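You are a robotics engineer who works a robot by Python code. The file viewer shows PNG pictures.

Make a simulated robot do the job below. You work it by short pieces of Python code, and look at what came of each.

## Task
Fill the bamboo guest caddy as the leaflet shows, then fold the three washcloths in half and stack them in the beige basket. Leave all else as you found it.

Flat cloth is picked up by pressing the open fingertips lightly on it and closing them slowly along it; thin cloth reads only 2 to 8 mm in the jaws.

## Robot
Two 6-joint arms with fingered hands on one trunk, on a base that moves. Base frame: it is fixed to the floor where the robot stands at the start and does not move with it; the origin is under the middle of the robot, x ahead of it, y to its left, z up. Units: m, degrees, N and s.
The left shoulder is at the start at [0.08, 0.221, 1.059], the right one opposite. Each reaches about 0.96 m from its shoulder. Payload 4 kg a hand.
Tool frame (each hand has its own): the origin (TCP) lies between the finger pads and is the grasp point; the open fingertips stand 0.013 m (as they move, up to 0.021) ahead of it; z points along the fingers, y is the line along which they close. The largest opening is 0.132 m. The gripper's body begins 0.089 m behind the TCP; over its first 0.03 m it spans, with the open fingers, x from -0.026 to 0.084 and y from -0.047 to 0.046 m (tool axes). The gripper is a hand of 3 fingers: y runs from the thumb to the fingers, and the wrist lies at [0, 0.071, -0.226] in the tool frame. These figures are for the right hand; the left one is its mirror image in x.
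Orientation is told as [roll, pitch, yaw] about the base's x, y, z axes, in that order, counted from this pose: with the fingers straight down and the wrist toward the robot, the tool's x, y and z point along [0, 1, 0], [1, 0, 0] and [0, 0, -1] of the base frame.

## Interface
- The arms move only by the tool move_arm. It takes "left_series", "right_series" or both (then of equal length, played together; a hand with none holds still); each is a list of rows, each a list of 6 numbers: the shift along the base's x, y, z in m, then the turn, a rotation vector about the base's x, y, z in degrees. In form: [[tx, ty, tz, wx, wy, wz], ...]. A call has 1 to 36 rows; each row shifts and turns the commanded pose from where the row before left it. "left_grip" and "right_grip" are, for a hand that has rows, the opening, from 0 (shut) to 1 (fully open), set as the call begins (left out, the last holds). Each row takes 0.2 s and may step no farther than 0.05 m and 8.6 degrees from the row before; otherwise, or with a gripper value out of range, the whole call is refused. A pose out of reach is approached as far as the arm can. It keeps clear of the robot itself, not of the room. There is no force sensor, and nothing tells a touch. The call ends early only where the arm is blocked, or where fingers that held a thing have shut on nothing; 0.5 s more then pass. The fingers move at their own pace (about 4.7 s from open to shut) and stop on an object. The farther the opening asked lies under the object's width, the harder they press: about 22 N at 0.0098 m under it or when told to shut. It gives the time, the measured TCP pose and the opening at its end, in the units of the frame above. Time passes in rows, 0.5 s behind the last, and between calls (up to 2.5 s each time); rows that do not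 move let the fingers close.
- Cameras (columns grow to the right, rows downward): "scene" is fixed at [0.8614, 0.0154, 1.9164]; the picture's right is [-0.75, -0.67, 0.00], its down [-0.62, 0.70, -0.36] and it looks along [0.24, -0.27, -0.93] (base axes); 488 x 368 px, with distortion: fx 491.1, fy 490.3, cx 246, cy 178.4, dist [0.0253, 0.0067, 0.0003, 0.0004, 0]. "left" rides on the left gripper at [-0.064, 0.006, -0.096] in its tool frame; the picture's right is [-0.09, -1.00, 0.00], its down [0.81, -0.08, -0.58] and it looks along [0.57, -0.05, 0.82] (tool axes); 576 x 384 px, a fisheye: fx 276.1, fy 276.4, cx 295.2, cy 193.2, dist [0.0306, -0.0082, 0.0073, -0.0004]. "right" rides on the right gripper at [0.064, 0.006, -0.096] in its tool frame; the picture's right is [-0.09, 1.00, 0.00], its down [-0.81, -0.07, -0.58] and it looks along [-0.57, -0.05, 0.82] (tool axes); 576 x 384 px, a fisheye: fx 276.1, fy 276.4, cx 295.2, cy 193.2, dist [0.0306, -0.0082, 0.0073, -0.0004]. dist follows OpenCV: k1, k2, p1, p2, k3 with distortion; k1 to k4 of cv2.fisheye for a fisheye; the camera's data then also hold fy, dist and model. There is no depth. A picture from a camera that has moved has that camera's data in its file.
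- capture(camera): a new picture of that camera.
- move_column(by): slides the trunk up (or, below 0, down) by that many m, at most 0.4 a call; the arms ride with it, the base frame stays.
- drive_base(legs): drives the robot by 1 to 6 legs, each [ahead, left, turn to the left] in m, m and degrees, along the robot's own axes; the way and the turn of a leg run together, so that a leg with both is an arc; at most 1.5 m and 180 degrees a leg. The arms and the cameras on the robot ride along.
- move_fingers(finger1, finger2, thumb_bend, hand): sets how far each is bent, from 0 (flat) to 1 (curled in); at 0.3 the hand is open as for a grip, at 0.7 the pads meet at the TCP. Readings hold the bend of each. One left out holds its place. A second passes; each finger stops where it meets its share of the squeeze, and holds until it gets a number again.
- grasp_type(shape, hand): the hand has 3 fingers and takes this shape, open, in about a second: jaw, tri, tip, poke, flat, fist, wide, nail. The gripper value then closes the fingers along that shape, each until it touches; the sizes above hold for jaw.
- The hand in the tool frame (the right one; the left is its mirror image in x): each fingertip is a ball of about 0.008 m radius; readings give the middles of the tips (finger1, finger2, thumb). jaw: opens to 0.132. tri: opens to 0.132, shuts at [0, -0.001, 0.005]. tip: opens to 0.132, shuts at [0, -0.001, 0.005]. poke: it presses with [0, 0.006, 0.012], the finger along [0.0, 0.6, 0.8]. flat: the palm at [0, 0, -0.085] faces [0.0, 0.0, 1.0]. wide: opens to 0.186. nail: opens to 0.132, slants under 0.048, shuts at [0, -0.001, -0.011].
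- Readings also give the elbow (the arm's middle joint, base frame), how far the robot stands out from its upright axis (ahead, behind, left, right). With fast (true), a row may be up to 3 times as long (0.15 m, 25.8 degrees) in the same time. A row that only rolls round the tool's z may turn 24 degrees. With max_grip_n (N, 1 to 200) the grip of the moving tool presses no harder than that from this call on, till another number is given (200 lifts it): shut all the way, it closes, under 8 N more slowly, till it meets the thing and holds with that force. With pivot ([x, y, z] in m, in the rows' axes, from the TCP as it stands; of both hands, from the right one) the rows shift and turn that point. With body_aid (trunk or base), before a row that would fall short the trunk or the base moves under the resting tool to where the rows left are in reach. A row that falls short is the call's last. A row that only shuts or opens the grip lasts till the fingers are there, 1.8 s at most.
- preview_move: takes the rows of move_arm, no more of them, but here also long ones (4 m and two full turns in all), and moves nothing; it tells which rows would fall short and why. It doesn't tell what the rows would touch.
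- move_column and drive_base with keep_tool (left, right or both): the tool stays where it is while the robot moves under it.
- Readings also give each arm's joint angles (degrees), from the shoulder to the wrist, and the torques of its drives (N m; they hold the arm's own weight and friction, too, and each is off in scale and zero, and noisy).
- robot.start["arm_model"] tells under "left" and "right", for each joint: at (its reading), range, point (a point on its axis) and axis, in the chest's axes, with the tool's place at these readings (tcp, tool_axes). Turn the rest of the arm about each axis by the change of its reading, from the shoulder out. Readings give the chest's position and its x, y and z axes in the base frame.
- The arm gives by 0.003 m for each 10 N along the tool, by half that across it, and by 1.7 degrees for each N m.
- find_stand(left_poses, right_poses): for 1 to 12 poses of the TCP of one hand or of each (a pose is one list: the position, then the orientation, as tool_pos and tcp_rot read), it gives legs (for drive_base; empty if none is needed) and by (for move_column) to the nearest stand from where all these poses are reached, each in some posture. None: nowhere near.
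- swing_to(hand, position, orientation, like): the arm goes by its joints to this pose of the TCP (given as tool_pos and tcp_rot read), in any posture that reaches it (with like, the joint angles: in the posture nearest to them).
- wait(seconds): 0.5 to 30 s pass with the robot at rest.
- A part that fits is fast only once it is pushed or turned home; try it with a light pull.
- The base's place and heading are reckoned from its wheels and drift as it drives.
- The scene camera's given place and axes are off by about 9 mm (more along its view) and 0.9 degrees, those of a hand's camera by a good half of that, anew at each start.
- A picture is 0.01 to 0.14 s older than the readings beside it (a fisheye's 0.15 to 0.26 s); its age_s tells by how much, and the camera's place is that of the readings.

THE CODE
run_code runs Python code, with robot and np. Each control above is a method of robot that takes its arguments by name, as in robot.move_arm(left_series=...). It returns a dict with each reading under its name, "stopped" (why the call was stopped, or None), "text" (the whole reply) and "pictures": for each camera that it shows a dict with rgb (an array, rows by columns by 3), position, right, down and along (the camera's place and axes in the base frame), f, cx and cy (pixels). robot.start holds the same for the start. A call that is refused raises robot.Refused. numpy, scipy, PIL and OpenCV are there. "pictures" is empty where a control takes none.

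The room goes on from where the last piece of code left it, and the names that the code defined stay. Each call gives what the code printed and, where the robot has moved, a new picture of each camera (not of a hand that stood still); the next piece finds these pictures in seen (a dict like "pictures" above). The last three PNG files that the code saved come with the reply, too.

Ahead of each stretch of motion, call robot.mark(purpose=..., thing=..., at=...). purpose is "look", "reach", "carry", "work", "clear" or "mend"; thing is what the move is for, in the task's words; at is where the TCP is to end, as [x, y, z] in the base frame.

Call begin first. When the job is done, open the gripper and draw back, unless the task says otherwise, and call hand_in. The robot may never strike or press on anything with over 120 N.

Request:
begin()

```text
The code runs in /workdir/runs/start0.
time_s: 0.0
left_tool_pos: [0.7276, 0.2205, 0.5143]
left_tcp_rot: [0.0, -28.5, 0.0]
left_opening: 0.1319
left_shape: jaw
left_bend: [0.3, 0.3, 0.3]
left_fingertips: [[-0.0124, 0.0734, 0.0055], [0.0118, 0.0736, 0.0046], [-0.0005, -0.0752, 0.0034]]
left_joint angles: [0.0, 37.2, 0.0, 53.2, 0.0, -101.7, 0.0]
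left_joint torques: [-1.73, 19.63, -1.88, 9.07, -0.17, 0.2, -0.1]
left_elbow: [0.337, 0.221, 0.784]
right_tool_pos: [0.2433, -0.2388, 1.114]
right_tcp_rot: [0.0, 0.4, -0.1]
right_opening: 0.1319
right_shape: jaw
right_bend: [0.3, 0.3, 0.3]
right_fingertips: [[0.0113, 0.0738, 0.005], [-0.0119, 0.0734, 0.0051], [0.0003, -0.0753, 0.0039]]
right_joint angles: [4.4, 79.4, 0.0, 131.6, 3.0, 108.8, -2.3]
right_joint torques: [-0.29, 9.84, -0.16, -4.23, -0.05, -0.62, 0.02]
right_elbow: [0.454, -0.249, 1.028]
trunk travel left (down, up): [-0.312, 0.528]
robot x, y, heading: [-0.0004, -0.0005, 0.0]
stands out: [0.81, 0.29, 0.29, 0.3]
chest position: [0.0035, -0.0001, 1.0592]
chest axes: [[1.0, 0.0, -0.0033], [0.0, 1.0, 0.0001], [0.0033, -0.0001, 1.0]]
at 0 s; pictures: scene, right, left
```

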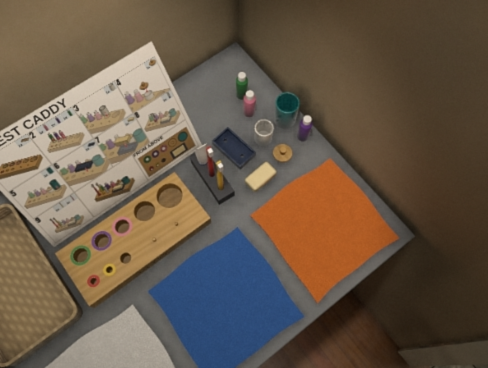

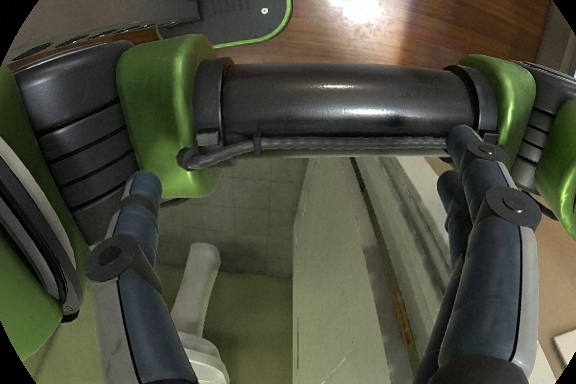

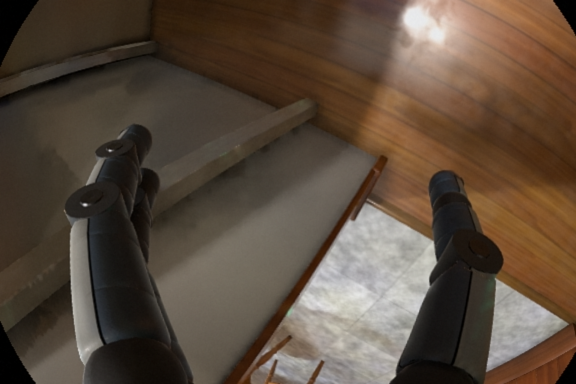

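```python
import numpy as np, cv2
from PIL import Image
s=robot.start
for k,v in s.items():
    if k not in('pictures','text'): print(k,v)
for k,p in s['pictures'].items():
    print(k,{a:b for a,b in p.items() if a!='rgb'})
im=s['pictures']['scene']['rgb']
Image.fromarray(im).resize((1464,1104),Image.LANCZOS).save('scene0.png')
print([m for m in dir(robot) if not m.startswith('_')])
```

```text
stopped None
time_s 0.0
left_tool_pos [0.7276, 0.2205, 0.5143]
left_tcp_rot [0.0, -28.5, 0.0]
left_opening 0.1319
left_shape jaw
left_bend [0.3, 0.3, 0.3]
left_fingertips [[-0.0124, 0.0734, 0.0055], [0.0118, 0.0736, 0.0046], [-0.0005, -0.0752, 0.0034]]
left_joint angles [0.0, 37.2, 0.0, 53.2, 0.0, -101.7, 0.0]
left_joint torques [-1.73, 19.63, -1.88, 9.07, -0.17, 0.2, -0.1]
left_elbow [0.337, 0.221, 0.784]
right_tool_pos [0.2433, -0.2388, 1.114]
right_tcp_rot [0.0, 0.4, -0.1]
right_opening 0.1319
right_shape jaw
right_bend [0.3, 0.3, 0.3]
right_fingertips [[0.0113, 0.0738, 0.005], [-0.0119, 0.0734, 0.0051], [0.0003, -0.0753, 0.0039]]
right_joint angles [4.4, 79.4, 0.0, 131.6, 3.0, 108.8, -2.3]
right_joint torques [-0.29, 9.84, -0.16, -4.23, -0.05, -0.62, 0.02]
right_elbow [0.454, -0.249, 1.028]
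trunk travel left (down, up) [-0.312, 0.528]
robot x, y, heading [-0.0004, -0.0005, 0.0]
stands out [0.81, 0.29, 0.29, 0.3]
chest position [0.0035, -0.0001, 1.0592]
chest axes [[1.0, 0.0, -0.0033], [0.0, 1.0, 0.0001], [0.0033, -0.0001, 1.0]]
arm_model {'left': {'at': [-0.03, 37.24, 0.0, 53.23, 0.01, -101.74, 0.05], 'range': [[-107.0, 107.0], [-66.0, 124.0], [0.0, 0.0], [2.0, 147.0], [-164.0, 164.0], [-115.0, 115.0], [-172.0, 172.0]], 'point': [[0.0762, 0.221, 0.104], [0.0765, 0.221, 0.0004], [0.1449, 0.2209, -0.089], [0.3345, 0.2208, -0.2744], [0.4444, 0.2207, -0.3111], [0.677, 0.2206, -0.3084], [0.6635, 0.2206, -0.3771]], 'axis': [[-0.0033, 0.0001, 1.0], [-0.0005, -1.0, 0.0001], [0.0, 0.0, 0.0], [-0.0005, -1.0, 0.0001], [-0.9999, 0.0005, -0.0115], [-0.0005, -1.0, 0.0003], [0.1921, 0.0002, 0.9814]], 'slides': [False, False, False, False, False, False, False], 'tcp': [0.7242, 0.2206, -0.54], 'tool_axes': [[-0.0003, 1.0, -0.0001], [0.8753, 0.0003, 0.4836], [0.4836, 0.0, -0.8753]]}, 'right': {'at': [4.36, 79.37, 0.0, 131.62, 2.98, 108.82, -2.29], 'range': [[-107.0, 107.0], [-66.0, 124.0], [0.0, 0.0], [2.0, 147.0], [-164.0, 164.0], [-115.0, 115.0], [-172.0, 172.0]], 'point': [[0.0762, -0.2207, 0.104], [0.0765, -0.2207, 0.0004], [0.1868, -0.2291, -0.02], [0.4511, -0.2493, -0.0302], [0.4269, -0.2475, 0.0831], [0.3069, -0.2383, 0.282], [0.2618, -0.2383, 0.2285]], 'axis': [[0.0033, -0.0001, -1.0], [-0.0761, -0.9971, -0.0001], [0.0, 0.0, 0.0], [-0.0761, -0.9971, -0.0001], [-0.5163, 0.0393, 0.8555], [-0.0316, -0.9991, 0.0268], [-0.6435, -0.0002, -0.7654]], 'slides': [False, False, False, False, False, False, False], 'tcp': [0.2359, -0.2385, 0.0565], 'tool_axes': [[0.001, 1.0, -0.0011], [1.0, -0.001, -0.001], [-0.001, -0.0011, -1.0]]}}
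scene {'position': array([0.8614, 0.0154, 1.9164]), 'right': array([-0.7466, -0.6652,  0.    ]), 'down': array([-0.6201,  0.696 , -0.3621]), 'along': array([ 0.2409, -0.2703, -0.9322]), 'f': 491.1, 'cx': 246.0, 'cy': 178.4, 'fy': 490.3, 'dist': array([0.0253, 0.0067, 0.0003, 0.0004, 0.    ]), 'model': 'radial', 'age_s': 0.025}
right {'position': array([ 0.2494, -0.1757,  1.2107]), 'right': array([ 0.9956, -0.0935, -0.008 ]), 'down': array([-0.0718, -0.8141,  0.5764]), 'along': array([-0.0604, -0.5733, -0.8171]), 'f': 276.1, 'cx': 295.2, 'cy': 193.2, 'fy': 276.4, 'dist': array([ 0.0306, -0.0082,  0.0073, -0.0004]), 'model': 'fisheye', 'age_s': 0.233}
left {'position': array([0.687 , 0.1561, 0.6013]), 'right': array([-0.8748, -0.0932, -0.4754]), 'down': array([-0.3418,  0.8143,  0.4693]), 'along': array([ 0.3433,  0.573 , -0.7442]), 'f': 276.1, 'cx': 295.2, 'cy': 193.2, 'fy': 276.4, 'dist': array([ 0.0306, -0.0082,  0.0073, -0.0004]), 'model': 'fisheye', 'age_s': 0.203}
['Refused', 'start']
at 0 s; pictures: scene0.png
```

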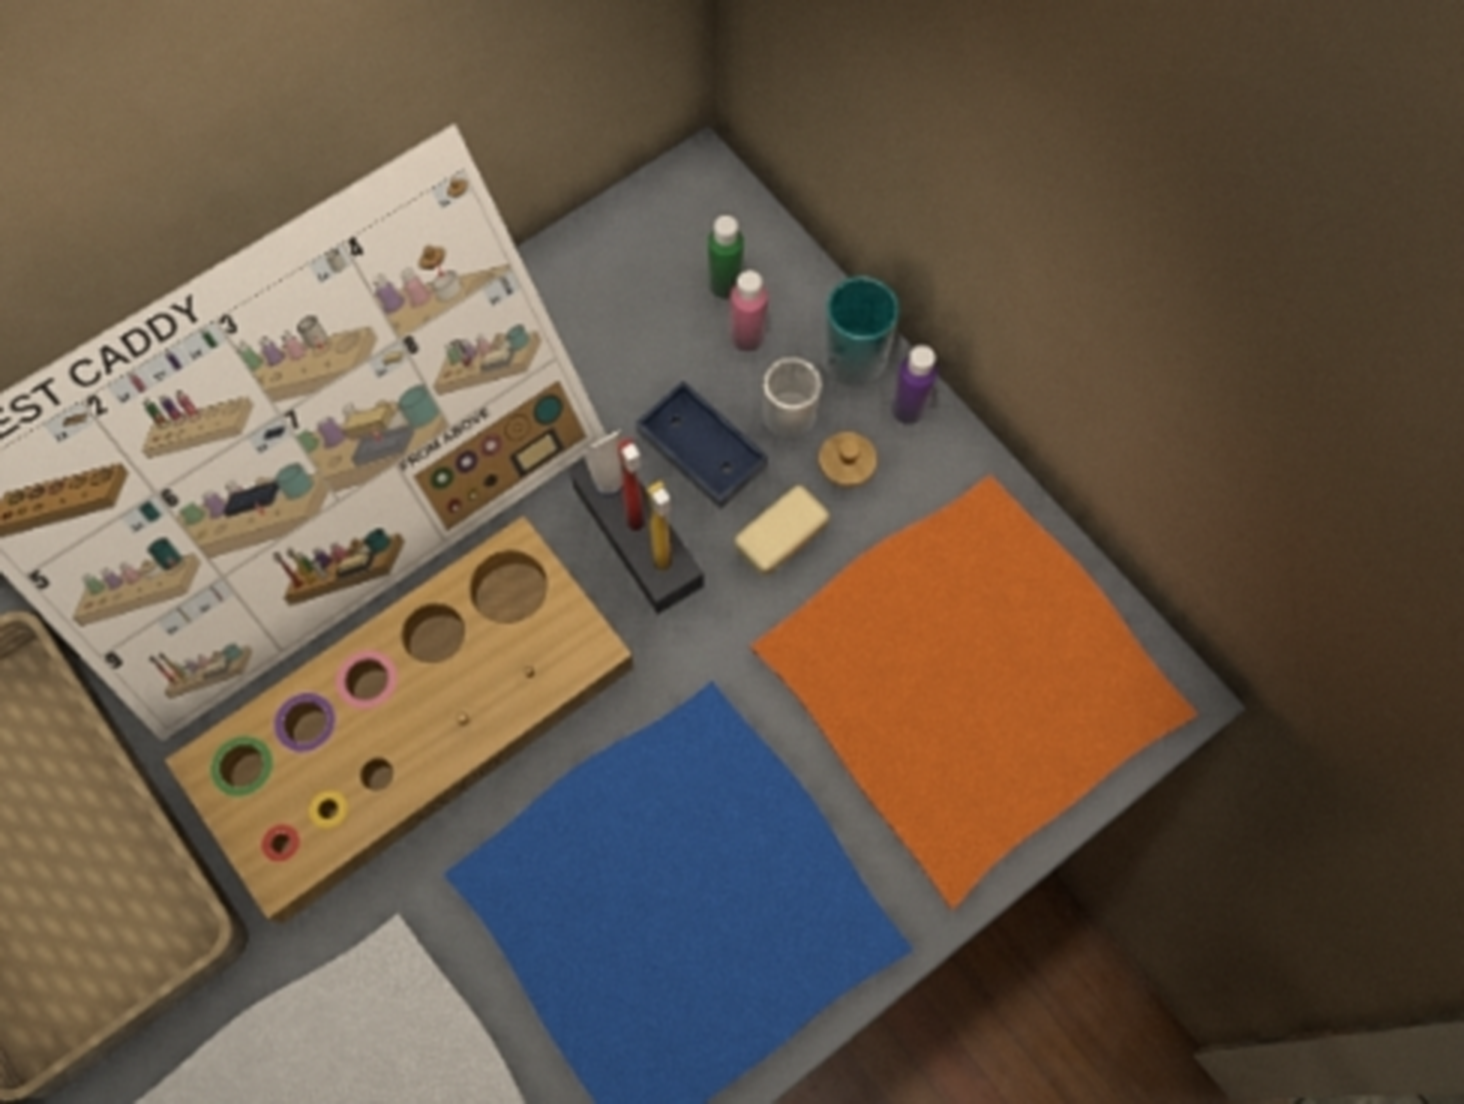

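```python
def ray(p,uv):
    uv=np.array(uv,float).reshape(-1,1,2)
    K=np.array([[p['f'],0,p['cx']],[0,p['fy'],p['cy']],[0,0,1]])
    if p['model']=='fisheye': n=cv2.fisheye.undistortPoints(uv,K,np.array(p['dist'],float))
    else: n=cv2.undistortPoints(uv,K,np.array(p['dist'],float))
    n=n.reshape(-1,2)
    d=n[:,:1]*p['right']+n[:,1:]*p['down']+p['along']
    return d/np.linalg.norm(d,axis=1,keepdims=True)
def onz(p,uv,z):
    d=ray(p,uv); t=(z-p['position'][2])/d[:,2]
    return p['position']+d*t[:,None]
def proj(p,X):
    X=np.array(X,float).reshape(-1,3)-p['position']
    C=np.stack([X@p['right'],X@p['down'],X@p['along']],1)
    K=np.array([[p['f'],0,p['cx']],[0,p['fy'],p['cy']],[0,0,1]])
    if p['model']=='fisheye':
        r=np.hypot(C[:,0],C[:,1]); th=np.arctan2(r,C[:,2]); k=p['dist']
        td=th*(1+k[0]*th**2+k[1]*th**4+k[2]*th**6+k[3]*th**8)
        sc=td/np.maximum(r,1e-9)
        return np.stack([p['f']*C[:,0]*sc+p['cx'],p['fy']*C[:,1]*sc+p['cy']],1)
    return cv2.projectPoints(C.reshape(-1,1,3),np.zeros(3),np.zeros(3),K,np.array(p['dist'],float))[0].reshape(-1,2)
def cap(cam):
    r=robot.capture(camera=cam)
    return r['pictures'][cam]
def avgcap(cam,n=8):
    ps=[cap(cam) for i in range(n)]
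    p=dict(ps[-1]); p['rgb']=np.mean([q['rgb'].astype(float) for q in ps],0).round().astype(np.uint8); return p
np.set_printoptions(precision=4,suppress=True,linewidth=160)
r=robot.capture(camera='scene'); print({k:v for k,v in r.items() if k!='pictures'})
S0=avgcap('scene',12)
def crop(p,box,sc,name,grid=False):
    im=p['rgb'] if isinstance(p,dict) else p
    x0,y0,x1,y1=box
    c=cv2.resize(im[y0:y1,x0:x1],None,fx=sc,fy=sc,interpolation=cv2.INTER_CUBIC)
    Image.fromarray(c).save(name)
crop(S0,(0,30,220,260),6,'a.png')
crop(S0,(180,55,330,215),8,'b.png')
pts={'tcorner_back':(236,42),'tcorner_front':(414.5,236),'tfront2':(262,366),'caddyBL':(55,253),'caddyBR':(175,172),'caddyFR':(210,219),'caddyFL':(90,305),'or1':(250.5,216),'or2':(330,158),'or3':(399,238),'or4':(317.5,303)}
for z in (0.75,0.85,0.9):
    print(z)
    for k,v in pts.items(): print(k,onz(S0,v,z))
```

```text
{'stopped': None, 'text': 'taken', 'taken': ''}
0.75
tcorner_back [[ 1.4621 -0.6158  0.75  ]]
tcorner_front [[ 0.7575 -0.4827  0.75  ]]
tfront2 [[ 0.8401 -0.0137  0.75  ]]
caddyBL [[1.3768 0.125  0.75  ]]
caddyBR [[ 1.3102 -0.2151  0.75  ]]
caddyFR [[ 1.1575 -0.1833  0.75  ]]
caddyFL [[1.2228 0.1508 0.75  ]]
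or1 [[ 1.088  -0.2556  0.75  ]]
or2 [[ 1.0383 -0.5097  0.75  ]]
or3 [[ 0.7825 -0.4537  0.75  ]]
or4 [[ 0.8333 -0.2016  0.75  ]]
0.85
tcorner_back [[ 1.4106 -0.5617  0.85  ]]
tcorner_front [[ 0.7664 -0.44    0.85  ]]
tfront2 [[ 0.8419 -0.0112  0.85  ]]
caddyBL [[1.3326 0.1156 0.85  ]]
caddyBR [[ 1.2718 -0.1953  0.85  ]]
caddyFR [[ 1.1321 -0.1663  0.85  ]]
caddyFL [[1.1918 0.1392 0.85  ]]
or1 [[ 1.0686 -0.2324  0.85  ]]
or2 [[ 1.0231 -0.4647  0.85  ]]
or3 [[ 0.7893 -0.4135  0.85  ]]
or4 [[ 0.8357 -0.183   0.85  ]]
0.9
tcorner_back [[ 1.3849 -0.5346  0.9   ]]
tcorner_front [[ 0.7709 -0.4187  0.9   ]]
tfront2 [[ 0.8428 -0.0099  0.9   ]]
caddyBL [[1.3105 0.1109 0.9   ]]
caddyBR [[ 1.2525 -0.1854  0.9   ]]
caddyFR [[ 1.1195 -0.1578  0.9   ]]
caddyFL [[1.1763 0.1334 0.9   ]]
or1 [[ 1.0589 -0.2207  0.9   ]]
or2 [[ 1.0156 -0.4422  0.9   ]]
or3 [[ 0.7926 -0.3934  0.9   ]]
or4 [[ 0.8369 -0.1737  0.9   ]]
at 0 s; pictures: a.png, b.png
```

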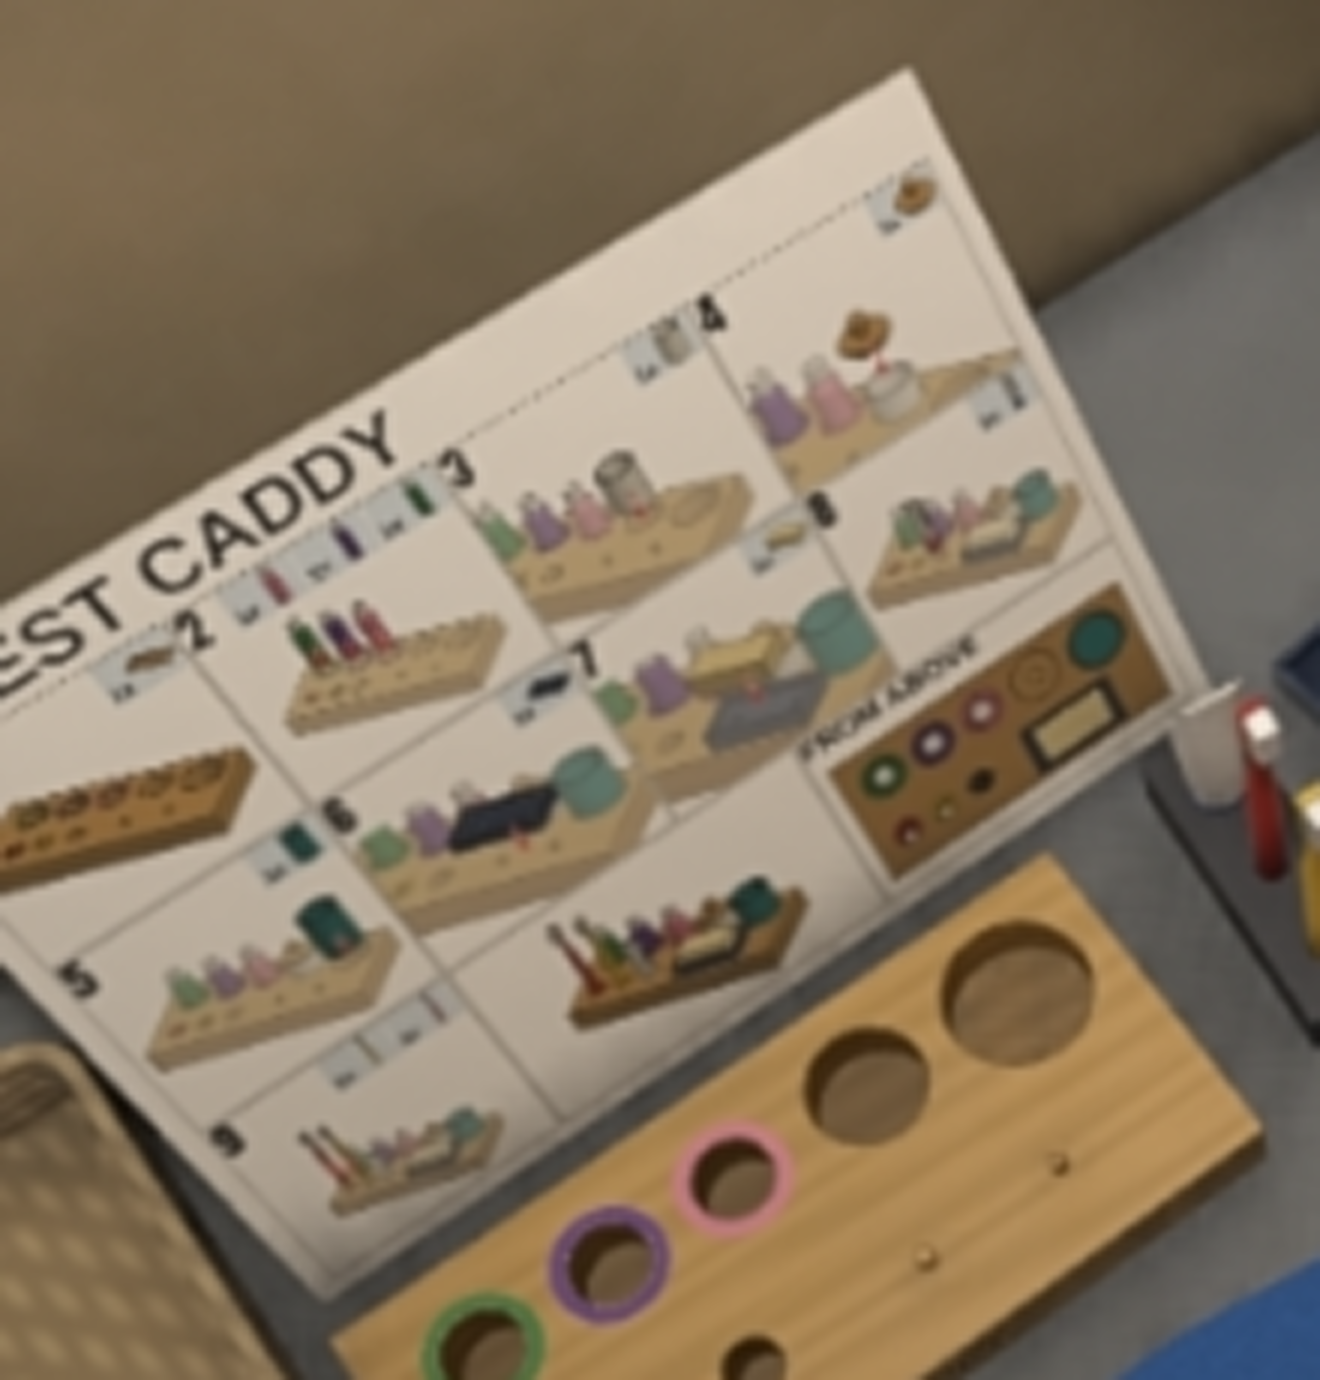

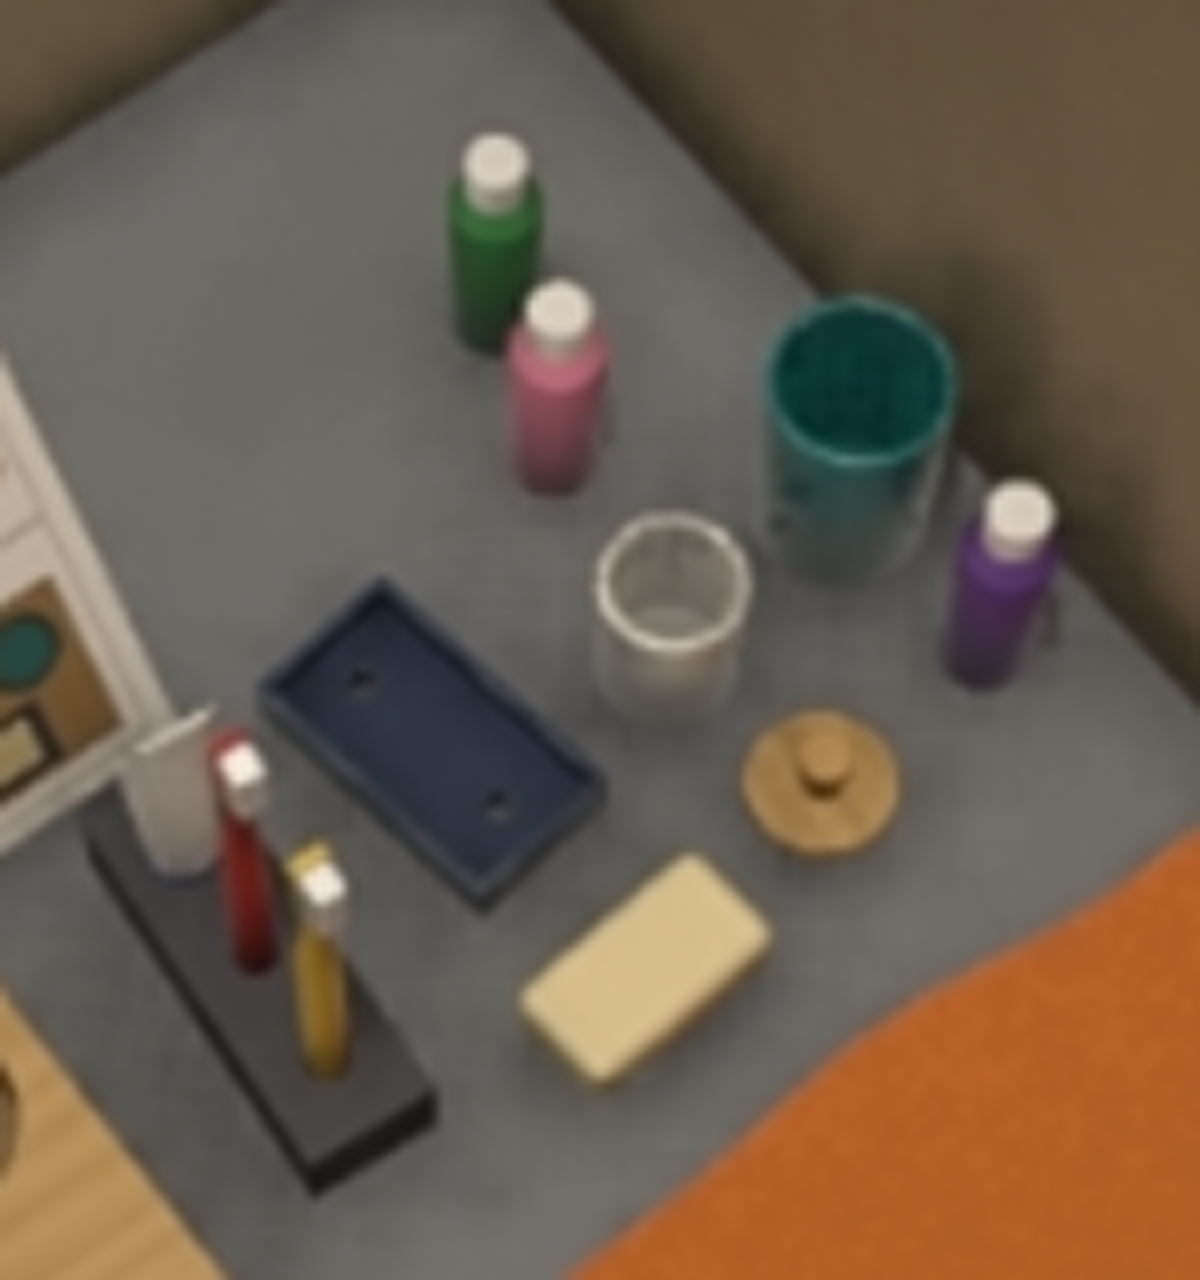

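```python
L0=avgcap('left',6); R0=avgcap('right',6)
print('left floor pts')
for uv in [(310,112),(316,103),(155,48),(150,53),(385,158),(152,5),(365,198),(575,315)]:
    print(uv,onz(L0,uv,0))
print('right floor pts')
for uv in [(300,160),(345,160),(290,5),(540,5),(520,50),(210,45),(280,25)]:
    print(uv,onz(R0,uv,0))
print('scene floor')
for uv in [(400,352),(353,293),(487,340),(415,367)]:
    print(uv,onz(S0,uv,0))
def ortho(p,z,x0,x1,y0,y1,res,yaw=0,org=(0,0)):
    # image: up=+x, left=+y (in a frame turned by yaw about org)
    xs=np.arange(x1,x0,-res); ys=np.arange(y1,y0,-res)
    X,Y=np.meshgrid(xs,ys,indexing='ij')
    c,s_=np.cos(np.radians(yaw)),np.sin(np.radians(yaw))
    P=np.stack([org[0]+c*X-s_*Y,org[1]+s_*X+c*Y,np.full(X.shape,z)],-1).reshape(-1,3)
    uv=proj(p,P).astype(np.float32).reshape(X.shape+(2,))
    return cv2.remap(p['rgb'],uv[...,0],uv[...,1],cv2.INTER_CUBIC)
crop(L0,(0,0,576,384),2,'a.png');crop(R0,(0,0,576,384),2,'b.png')
Image.fromarray(ortho(S0,0.8,0.7,1.6,-0.7,0.5,0.001,-10.5)).save('c.png')
```

```text
left floor pts
(310, 112) [[0.9496 0.3683 0.    ]]
(316, 103) [[0.9369 0.342  0.    ]]
(155, 48) [[1.5622 0.2492 0.    ]]
(150, 53) [[1.5964 0.2681 0.    ]]
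(385, 158) [[0.7448 0.4259 0.    ]]
(152, 5) [[1.5731 0.0947 0.    ]]
(365, 198) [[0.7652 0.5507 0.    ]]
(575, 315) [[0.0015 0.6626 0.    ]]
right floor pts
(300, 160) [[ 0.2025 -0.8265  0.    ]]
(345, 160) [[ 0.4272 -0.8448  0.    ]]
(290, 5) [[ 0.2255 -0.1028  0.    ]]
(540, 5) [[ 1.4703 -0.0002  0.    ]]
(520, 50) [[ 1.3577 -0.2549  0.    ]]
(210, 45) [[-0.1303 -0.2227  0.    ]]
(280, 25) [[ 0.1766 -0.1828  0.    ]]
scene floor
(400, 352) [[ 0.4819 -0.4055  0.    ]]
(353, 293) [[ 0.7374 -0.4608  0.    ]]
(487, 340) [[ 0.2702 -0.653   0.    ]]
(415, 367) [[ 0.4126 -0.3995  0.    ]]
at 0 s; pictures: a.png, b.png, c.png
```

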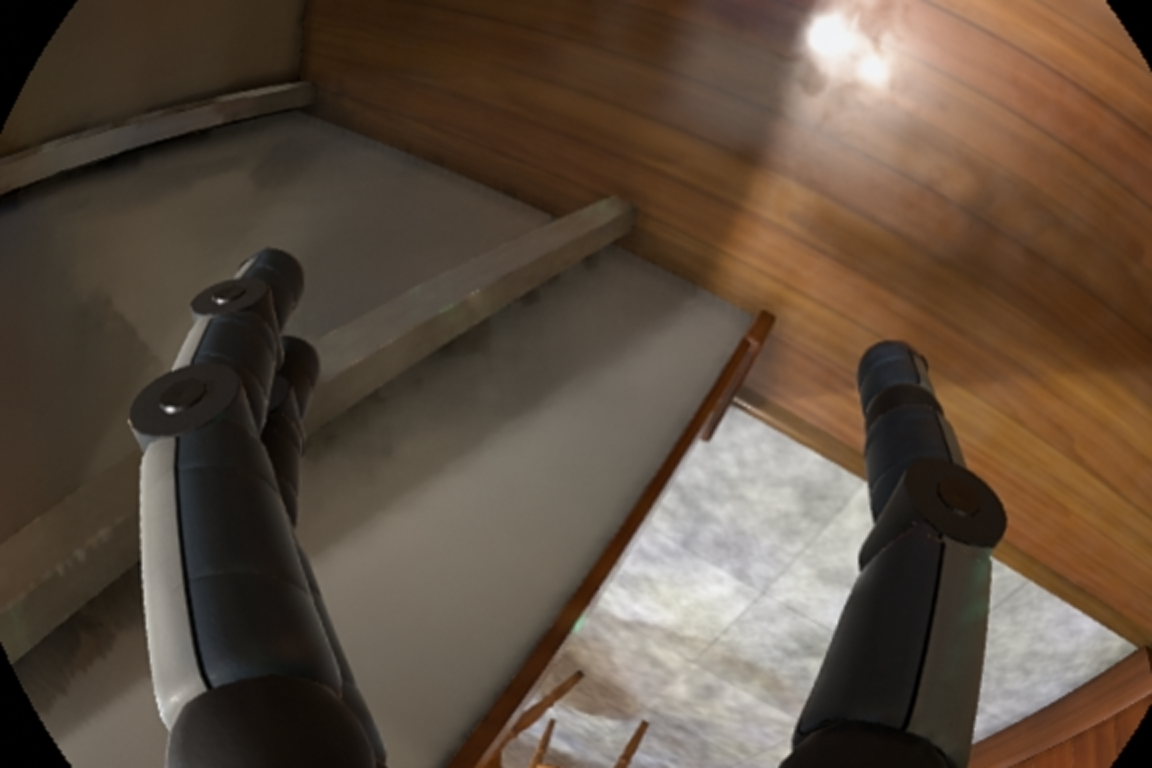

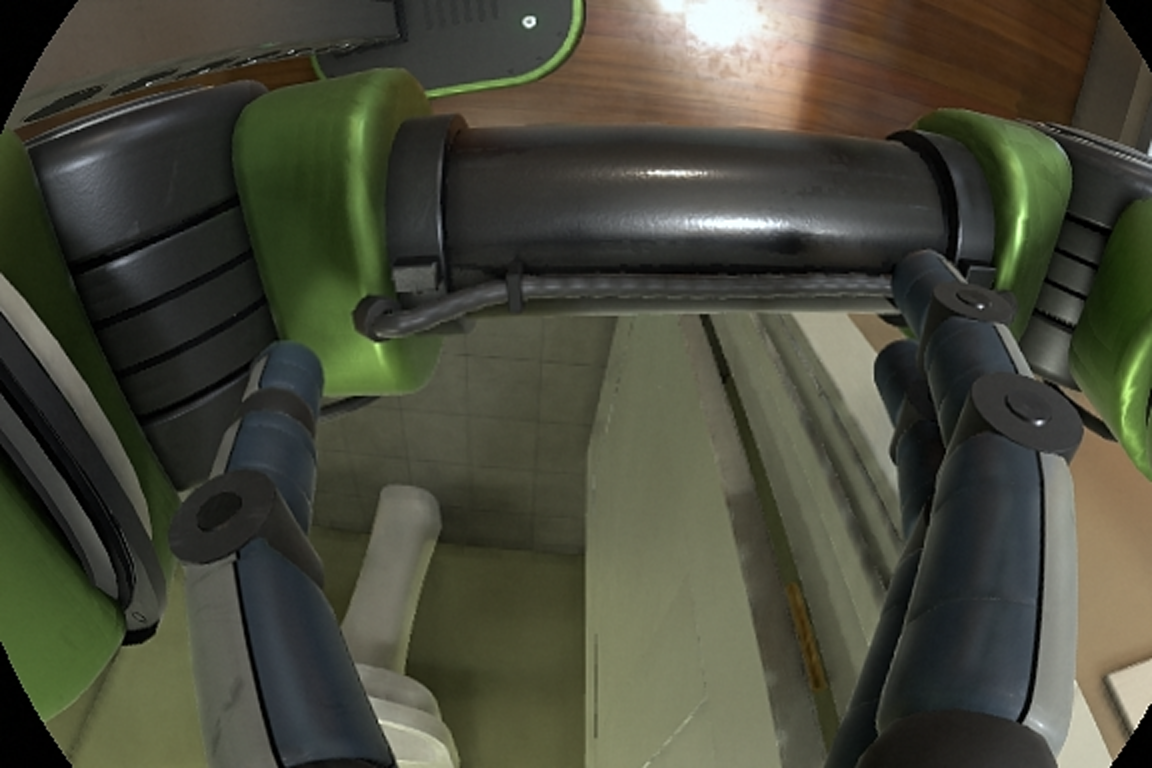

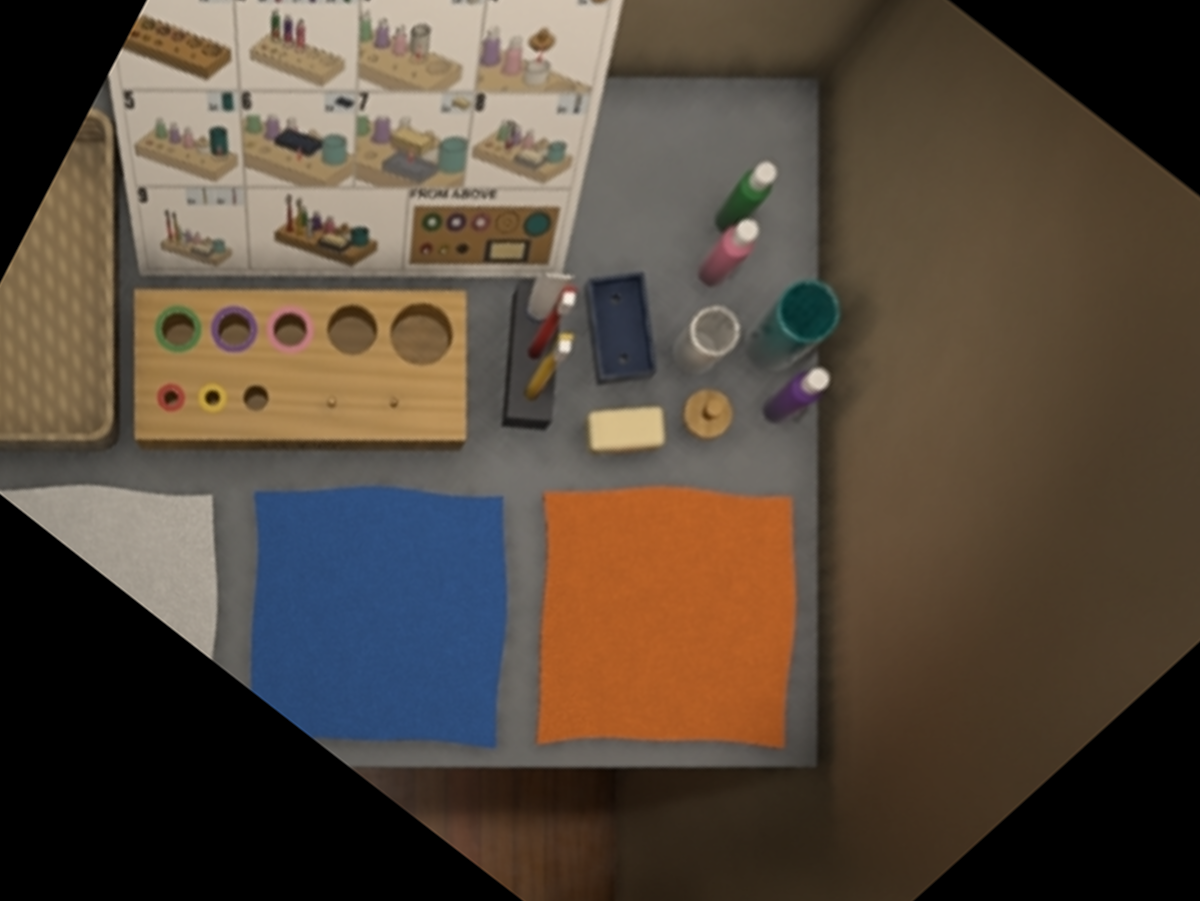

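```python
from scipy.spatial.transform import Rotation as Rot
from scipy.optimize import least_squares
AM=robot.start['arm_model']
R00=np.array([[0,1,0],[1,0,0],[0,0,-1.]]).T
def rpy2R(rpy): return Rot.from_euler('xyz',rpy,degrees=True).as_matrix()@R00
def R2rpy(R): return Rot.from_matrix(R@R00.T).as_euler('xyz',degrees=True)
def Rz(a): return Rot.from_euler('z',a,degrees=True).as_matrix()
def rodr(ax,a):
    ax=ax/np.linalg.norm(ax); K=np.array([[0,-ax[2],ax[1]],[ax[2],0,-ax[0]],[-ax[1],ax[0],0]])
    return np.eye(3)+np.sin(a)*K+(1-np.cos(a))*K@K
JI=[0,1,3,4,5,6]
def fk(h,q):
    m=AM[h]; R=np.eye(3); t=np.zeros(3); pts=[]; axs=[]
    for k,i in enumerate(JI):
        p=np.array(m['point'][i]); a=np.array(m['axis'][i])
        pts.append(R@p+t); axs.append(R@a/np.linalg.norm(a))
        Ri=rodr(a,np.radians(q[k]-m['at'][i])); ti=p-Ri@p
        t=R@ti+t; R=R@Ri
    return R@np.array(m['tcp'])+t, R@np.array(m['tool_axes']).T, np.array(pts), np.array(axs)
def lims(h): return np.array([AM[h]['range'][i] for i in JI])
def ik(h,p,R,q0,it=60):
    q=np.array(q0,float); L=lims(h)
    for _ in range(it):
        t,Rc,pts,axs=fk(h,q)
        e=np.r_[p-t,0.25*Rot.from_matrix(R@Rc.T).as_rotvec()]
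        if np.linalg.norm(e)<2e-4: break
        J=np.vstack([np.cross(axs,t-pts).T,0.25*axs.T])
        dq=np.degrees(J.T@np.linalg.solve(J@J.T+1e-4*np.eye(6),e))
        mx=np.abs(dq).max()
        if mx>20: dq*=20/mx
        q=np.clip(q+dq,L[:,0],L[:,1])
    return q,np.linalg.norm(e)
SEEDS=[[0,40,60,0,-80,0],[0,40,60,60,-70,-90],[0,40,60,-60,-70,90],[0,40,60,30,-50,-150],[0,40,60,-30,-50,150],[0,40,60,120,70,90],[0,40,60,-120,70,-90],[0,40,60,150,60,0],[0,40,60,-150,60,0]]
def ikall(h,p,R):
    out=[]
    for s_ in SEEDS:
        q,e=ik(h,p,R,s_)
        if e<1e-3 and not any(np.abs(q-o).max()<3 for o in out): out.append(q)
    return out
# table-frame test: chest at (uc,vc,zc)
def test(h,ch,p,rpy):
    R=rpy2R(rpy); res=[]
    for q in ikall(h,np.array(p)-ch,R):
        _,_,pts,_=fk(h,q); L=lims(h)
        res.append((q.round(0).tolist(),'marg',round(min((q-L[:,0]).min(),(L[:,1]-q).min())),'elb',(pts[2]+ch).round(2).tolist()))
    return res
for ch in ([0.62,0.117,1.35],[0.68,0.117,1.40],[0.68,0.117,1.3]):
    ch=np.array(ch); print('chest',ch)
    for nm,p in dict(green=(1.382,-0.23,0.865),purple=(1.192,-0.278,0.865),holeG=(1.265,0.32,0.87),holeT=(1.26,0.08,0.87)).items():
        for rpy in ([0,0,0],[0,0,45],[0,0,90],[0,0,135],[0,0,-90]):
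            print(nm,rpy,test('right',ch,p,rpy)[:1])
```

```text
chest [0.62  0.117 1.35 ]
green [0, 0, 0] []
green [0, 0, 45] []
green [0, 0, 90] []
green [0, 0, 135] [([7.0, 46.0, 45.0, -27.0, -61.0, -135.0], 'marg', 37, 'elb', [0.99, -0.14, 1.12])]
green [0, 0, -90] []
purple [0, 0, 0] []
purple [0, 0, 45] []
purple [0, 0, 90] [([12.0, 21.0, 88.0, -39.0, -97.0, -111.0], 'marg', 18, 'elb', [0.86, -0.14, 1.01])]
purple [0, 0, 135] [([16.0, 14.0, 97.0, -19.0, -77.0, -152.0], 'marg', 20, 'elb', [0.82, -0.14, 1.0])]
purple [0, 0, -90] []
holeG [0, 0, 0] []
holeG [0, 0, 45] []
holeG [0, 0, 90] []
holeG [0, 0, 135] []
holeG [0, 0, -90] [([-32.0, 57.0, 25.0, 37.0, -64.0, 111.0], 'marg', 23, 'elb', [0.98, 0.07, 1.18])]
holeT [0, 0, 0] []
holeT [0, 0, 45] []
holeT [0, 0, 90] [([-24.0, 41.0, 56.0, -39.0, -111.0, -75.0], 'marg', 4, 'elb', [0.95, 0.01, 1.09])]
holeT [0, 0, 135] [([-25.0, 30.0, 74.0, -37.0, -89.0, -115.0], 'marg', 26, 'elb', [0.9, -0.01, 1.05])]
holeT [0, 0, -90] [([-11.0, 32.0, 71.0, 39.0, -93.0, 107.0], 'marg', 22, 'elb', [0.93, -0.06, 1.05])]
chest [0.68  0.117 1.4  ]
green [0, 0, 0] []
green [0, 0, 45] []
green [0, 0, 90] [([5.0, 45.0, 40.0, -40.0, -83.0, -90.0], 'marg', 32, 'elb', [1.05, -0.13, 1.16])]
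green [0, 0, 135] [([8.0, 33.0, 60.0, -26.0, -63.0, -137.0], 'marg', 35, 'elb', [0.99, -0.13, 1.11])]
green [0, 0, -90] []
purple [0, 0, 0] []
purple [0, 0, 45] []
purple [0, 0, 90] [([13.0, 11.0, 94.0, -39.0, -93.0, -110.0], 'marg', 22, 'elb', [0.86, -0.13, 1.04])]
purple [0, 0, 135] [([18.0, 4.0, 102.0, -18.0, -71.0, -152.0], 'marg', 20, 'elb', [0.82, -0.12, 1.03])]
purple [0, 0, -90] []
holeG [0, 0, 0] []
holeG [0, 0, 45] []
holeG [0, 0, 90] []
holeG [0, 0, 135] []
holeG [0, 0, -90] [([-35.0, 42.0, 46.0, 35.0, -67.0, 117.0], 'marg', 44, 'elb', [0.99, 0.06, 1.15])]
holeT [0, 0, 0] []
holeT [0, 0, 45] []
holeT [0, 0, 90] [([-27.0, 30.0, 67.0, -38.0, -112.0, -73.0], 'marg', 3, 'elb', [0.95, -0.0, 1.09])]
holeT [0, 0, 135] [([-27.0, 20.0, 81.0, -38.0, -88.0, -111.0], 'marg', 27, 'elb', [0.91, -0.03, 1.06])]
holeT [0, 0, -90] [([-13.0, 21.0, 80.0, 39.0, -91.0, 107.0], 'marg', 24, 'elb', [0.93, -0.07, 1.07])]
chest [0.68  0.117 1.3  ]
green [0, 0, 0] []
green [0, 0, 45] [([6.0, 58.0, 31.0, -33.0, -113.0, -58.0], 'marg', 2, 'elb', [1.09, -0.14, 1.13])]
green [0, 0, 90] [([5.0, 43.0, 59.0, -40.0, -96.0, -102.0], 'marg', 19, 'elb', [1.04, -0.13, 1.05])]
green [0, 0, 135] [([8.0, 35.0, 74.0, -24.0, -77.0, -144.0], 'marg', 28, 'elb', [1.0, -0.14, 1.01])]
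green [0, 0, -90] [([17.0, 50.0, 47.0, 40.0, -106.0, 81.0], 'marg', 9, 'elb', [1.05, -0.2, 1.09])]
purple [0, 0, 0] []
purple [0, 0, 45] []
purple [0, 0, 90] [([13.0, 15.0, 106.0, -40.0, -105.0, -120.0], 'marg', 10, 'elb', [0.89, -0.13, 0.95])]
purple [0, 0, 135] [([18.0, 9.0, 114.0, -17.0, -86.0, -158.0], 'marg', 14, 'elb', [0.85, -0.13, 0.94])]
purple [0, 0, -90] []
holeG [0, 0, 0] []
holeG [0, 0, 45] []
holeG [0, 0, 90] []
holeG [0, 0, 135] [([-46.0, 51.0, 46.0, -40.0, -96.0, -94.0], 'marg', 19, 'elb', [0.98, 0.12, 1.09])]
holeG [0, 0, -90] [([-35.0, 42.0, 63.0, 32.0, -81.0, 126.0], 'marg', 34, 'elb', [0.99, 0.05, 1.05])]
holeT [0, 0, 0] []
holeT [0, 0, 45] []
holeT [0, 0, 90] []
holeT [0, 0, 135] [([-27.0, 24.0, 93.0, -38.0, -100.0, -120.0], 'marg', 15, 'elb', [0.92, -0.02, 0.97])]
holeT [0, 0, -90] [([-13.0, 25.0, 91.0, 40.0, -102.0, 117.0], 'marg', 13, 'elb', [0.95, -0.06, 0.98])]
at 0 s; pictures: none, as the robot has not moved
```

```python
def Ry_(a): return Rot.from_euler('y',a,degrees=True).as_matrix()
def Rx_(a): return Rot.from_euler('x',a,degrees=True).as_matrix()
def ori(h,psi,lam=0,tilt=0):
    sg=-1 if h=='right' else 1
    return Rz(psi)@R00@Ry_(sg*lam)@Rx_(tilt)
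def testR(h,ch,p,R):
    res=[]
    for q in ikall(h,np.array(p)-ch,R):
        _,_,pts,_=fk(h,q); L=lims(h)
        res.append((q.round(0).tolist(),'marg',round(min((q-L[:,0]).min(),(L[:,1]-q).min())),'elb',(pts[2]+ch).round(2).tolist()))
    return res
ch=np.array([0.66,0.18,1.41])
for nm,p in dict(green=(1.382,-0.23,0.865),purple=(1.192,-0.278,0.865),holeG=(1.265,0.32,0.87),holeT=(1.26,0.08,0.87),brush=(1.19,0.33,0.95)).items():
    for psi,lam in ((60,0),(60,25),(90,0),(90,20),(120,0),(120,20),(150,0)):
        print(nm,psi,lam,testR('right',ch,p,ori('right',psi,lam))[:1])
print(testR('right',ch,(1.03,-0.10,1.05),ori('right',90,10)))
print(testR('left',ch,(1.03,0.30,1.05),ori('left',-100,15)))
print(testR('left',ch,(1.03,0.36,1.05),ori('left',-115,15)))
```

```text
green 60 0 []
green 60 25 [([8.0, 39.0, 44.0, -46.0, -82.0, -52.0], 'marg', 33, 'elb', [1.0, -0.08, 1.15])]
green 90 0 []
green 90 20 [([12.0, 33.0, 56.0, -39.0, -67.0, -86.0], 'marg', 48, 'elb', [0.97, -0.09, 1.12])]
green 120 0 [([12.0, 44.0, 39.0, -34.0, -59.0, -120.0], 'marg', 37, 'elb', [1.02, -0.1, 1.17])]
green 120 20 [([17.0, 31.0, 60.0, -19.0, -51.0, -123.0], 'marg', 49, 'elb', [0.95, -0.11, 1.11])]
green 150 0 [([15.0, 38.0, 49.0, -13.0, -50.0, -160.0], 'marg', 12, 'elb', [0.99, -0.11, 1.14])]
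purple 60 0 [([20.0, 22.0, 76.0, -41.0, -103.0, -88.0], 'marg', 12, 'elb', [0.9, -0.1, 1.08])]
purple 60 25 [([17.0, 7.0, 93.0, -44.0, -87.0, -72.0], 'marg', 28, 'elb', [0.82, -0.07, 1.04])]
purple 90 0 [([20.0, 16.0, 85.0, -37.0, -86.0, -113.0], 'marg', 29, 'elb', [0.87, -0.09, 1.06])]
purple 90 20 [([24.0, 5.0, 97.0, -31.0, -71.0, -105.0], 'marg', 44, 'elb', [0.8, -0.07, 1.04])]
purple 120 0 [([23.0, 12.0, 91.0, -24.0, -71.0, -141.0], 'marg', 31, 'elb', [0.84, -0.08, 1.05])]
purple 120 20 [([31.0, 5.0, 97.0, -5.0, -59.0, -143.0], 'marg', 29, 'elb', [0.8, -0.08, 1.04])]
purple 150 0 []
holeG 60 0 []
holeG 60 25 []
holeG 90 0 []
holeG 90 20 [([-44.0, 45.0, 36.0, -41.0, -98.0, -39.0], 'marg', 17, 'elb', [0.95, 0.16, 1.17])]
holeG 120 0 [([-41.0, 58.0, 12.0, -40.0, -82.0, -69.0], 'marg', 10, 'elb', [0.99, 0.18, 1.25])]
holeG 120 20 [([-42.0, 32.0, 59.0, -43.0, -84.0, -69.0], 'marg', 31, 'elb', [0.91, 0.11, 1.11])]
holeG 150 0 [([-40.0, 40.0, 47.0, -39.0, -75.0, -103.0], 'marg', 40, 'elb', [0.94, 0.14, 1.15])]
holeT 60 0 []
holeT 60 25 [([-26.0, 23.0, 72.0, -44.0, -114.0, -37.0], 'marg', 1, 'elb', [0.9, 0.04, 1.08])]
holeT 90 0 [([-20.0, 29.0, 67.0, -39.0, -107.0, -78.0], 'marg', 8, 'elb', [0.94, 0.03, 1.1])]
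holeT 90 20 [([-23.0, 16.0, 83.0, -44.0, -98.0, -67.0], 'marg', 17, 'elb', [0.87, 0.02, 1.06])]
holeT 120 0 [([-20.0, 22.0, 77.0, -39.0, -91.0, -103.0], 'marg', 24, 'elb', [0.9, 0.02, 1.08])]
holeT 120 20 [([-19.0, 10.0, 92.0, -36.0, -77.0, -94.0], 'marg', 38, 'elb', [0.83, -0.01, 1.05])]
holeT 150 0 [([-19.0, 17.0, 85.0, -30.0, -75.0, -130.0], 'marg', 40, 'elb', [0.87, 0.01, 1.06])]
brush 60 0 []
brush 60 25 []
brush 90 0 []
brush 90 20 []
brush 120 0 [([-46.0, 38.0, 65.0, -41.0, -110.0, -86.0], 'marg', 5, 'elb', [0.92, 0.15, 1.14])]
brush 120 20 [([-48.0, 25.0, 84.0, -45.0, -101.0, -77.0], 'marg', 14, 'elb', [0.86, 0.1, 1.09])]
brush 150 0 [([-46.0, 31.0, 76.0, -39.0, -95.0, -112.0], 'marg', 20, 'elb', [0.89, 0.12, 1.11])]
[]
[]
[]
at 0 s; pictures: none, as the robot has not moved
```

```python
for zc in (1.42,1.46):
    ch=np.array([0.68,0.18,zc]); print(ch)
    for p,psi,lam in (((1.04,-0.10,1.0),100,15),((1.04,-0.10,1.0),90,20),((1.06,-0.12,1.03),100,25),((1.10,-0.14,1.05),100,25)):
        print('R',p,psi,lam,testR('right',ch,p,ori('right',psi,lam))[:1])
    for p,psi,lam in (((1.06,0.30,1.0),-110,15),((1.06,0.36,1.0),-115,20),((1.08,0.36,1.03),-115,25),((1.08,0.33,1.0),-105,25)):
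        print('L',p,psi,lam,testR('left',ch,p,ori('left',psi,lam))[:1])
    for nm,p,psi,lam in (('green',(1.382,-0.23,0.865),100,0),('green',(1.382,-0.23,0.865),120,0),('holeG',(1.265,0.32,0.87),135,0),('holeG',(1.265,0.32,0.92),135,0),('brush',(1.19,0.33,0.98),135,0)):
        print(nm,p,psi,lam,testR('right',ch,p,ori('right',psi,lam))[:1])
```

```text
[0.68 0.18 1.42]
R (1.04, -0.1, 1.0) 100 15 [([-0.0, -20.0, 144.0, -37.0, -100.0, -109.0], 'marg', 3, 'elb', [0.67, -0.04, 1.05])]
R (1.04, -0.1, 1.0) 90 20 [([-3.0, -21.0, 144.0, -42.0, -102.0, -96.0], 'marg', 3, 'elb', [0.66, -0.05, 1.06])]
R (1.06, -0.12, 1.03) 100 25 []
R (1.1, -0.14, 1.05) 100 25 [([11.0, -11.0, 144.0, -29.0, -96.0, -115.0], 'marg', 3, 'elb', [0.73, -0.03, 1.04])]
L (1.06, 0.3, 1.0) -110 15 [([-33.0, -10.0, 137.0, -47.0, -114.0, -96.0], 'marg', 1, 'elb', [0.73, 0.42, 1.04])]
L (1.06, 0.36, 1.0) -115 20 [([-20.0, -20.0, 143.0, -38.0, -98.0, -102.0], 'marg', 4, 'elb', [0.67, 0.43, 1.05])]
L (1.08, 0.36, 1.03) -115 25 [([-17.0, -17.0, 146.0, -37.0, -97.0, -103.0], 'marg', 1, 'elb', [0.69, 0.42, 1.05])]
L (1.08, 0.33, 1.0) -105 25 [([-28.0, -16.0, 139.0, -46.0, -104.0, -87.0], 'marg', 8, 'elb', [0.7, 0.43, 1.05])]
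green (1.382, -0.23, 0.865) 100 0 [([11.0, 45.0, 35.0, -40.0, -69.0, -100.0], 'marg', 33, 'elb', [1.04, -0.1, 1.18])]
green (1.382, -0.23, 0.865) 120 0 [([12.0, 39.0, 47.0, -33.0, -61.0, -122.0], 'marg', 45, 'elb', [1.02, -0.1, 1.15])]
holeG (1.265, 0.32, 0.87) 135 0 [([-42.0, 42.0, 42.0, -40.0, -84.0, -89.0], 'marg', 31, 'elb', [0.96, 0.15, 1.17])]
holeG (1.265, 0.32, 0.92) 135 0 [([-42.0, 40.0, 54.0, -40.0, -91.0, -95.0], 'marg', 24, 'elb', [0.96, 0.14, 1.16])]
brush (1.19, 0.33, 0.98) 135 0 [([-48.0, 33.0, 77.0, -42.0, -107.0, -101.0], 'marg', 8, 'elb', [0.92, 0.13, 1.13])]
[0.68 0.18 1.46]
R (1.04, -0.1, 1.0) 100 15 [([-0.0, -23.0, 139.0, -37.0, -93.0, -104.0], 'marg', 8, 'elb', [0.65, -0.04, 1.1])]
R (1.04, -0.1, 1.0) 90 20 [([-3.0, -24.0, 139.0, -41.0, -96.0, -91.0], 'marg', 8, 'elb', [0.64, -0.05, 1.1])]
R (1.06, -0.12, 1.03) 100 25 [([8.0, -24.0, 143.0, -31.0, -84.0, -105.0], 'marg', 4, 'elb', [0.64, -0.02, 1.1])]
R (1.1, -0.14, 1.05) 100 25 [([11.0, -15.0, 140.0, -29.0, -88.0, -111.0], 'marg', 7, 'elb', [0.7, -0.03, 1.09])]
L (1.06, 0.3, 1.0) -110 15 [([-33.0, -13.0, 132.0, -45.0, -109.0, -90.0], 'marg', 6, 'elb', [0.72, 0.43, 1.09])]
L (1.06, 0.36, 1.0) -115 20 [([-20.0, -23.0, 138.0, -38.0, -91.0, -97.0], 'marg', 9, 'elb', [0.65, 0.44, 1.1])]
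L (1.08, 0.36, 1.03) -115 25 [([-17.0, -21.0, 141.0, -36.0, -90.0, -98.0], 'marg', 6, 'elb', [0.66, 0.43, 1.1])]
L (1.08, 0.33, 1.0) -105 25 [([-28.0, -19.0, 134.0, -45.0, -98.0, -81.0], 'marg', 13, 'elb', [0.68, 0.44, 1.09])]
green (1.382, -0.23, 0.865) 100 0 []
green (1.382, -0.23, 0.865) 120 0 [([12.0, 42.0, 34.0, -37.0, -53.0, -116.0], 'marg', 32, 'elb', [1.03, -0.1, 1.21])]
holeG (1.265, 0.32, 0.87) 135 0 [([-42.0, 47.0, 26.0, -41.0, -75.0, -81.0], 'marg', 24, 'elb', [0.98, 0.16, 1.23])]
holeG (1.265, 0.32, 0.92) 135 0 [([-42.0, 41.0, 45.0, -40.0, -85.0, -90.0], 'marg', 30, 'elb', [0.96, 0.14, 1.2])]
brush (1.19, 0.33, 0.98) 135 0 [([-48.0, 31.0, 72.0, -41.0, -102.0, -97.0], 'marg', 13, 'elb', [0.91, 0.13, 1.16])]
at 0 s; pictures: none, as the robot has not moved
```

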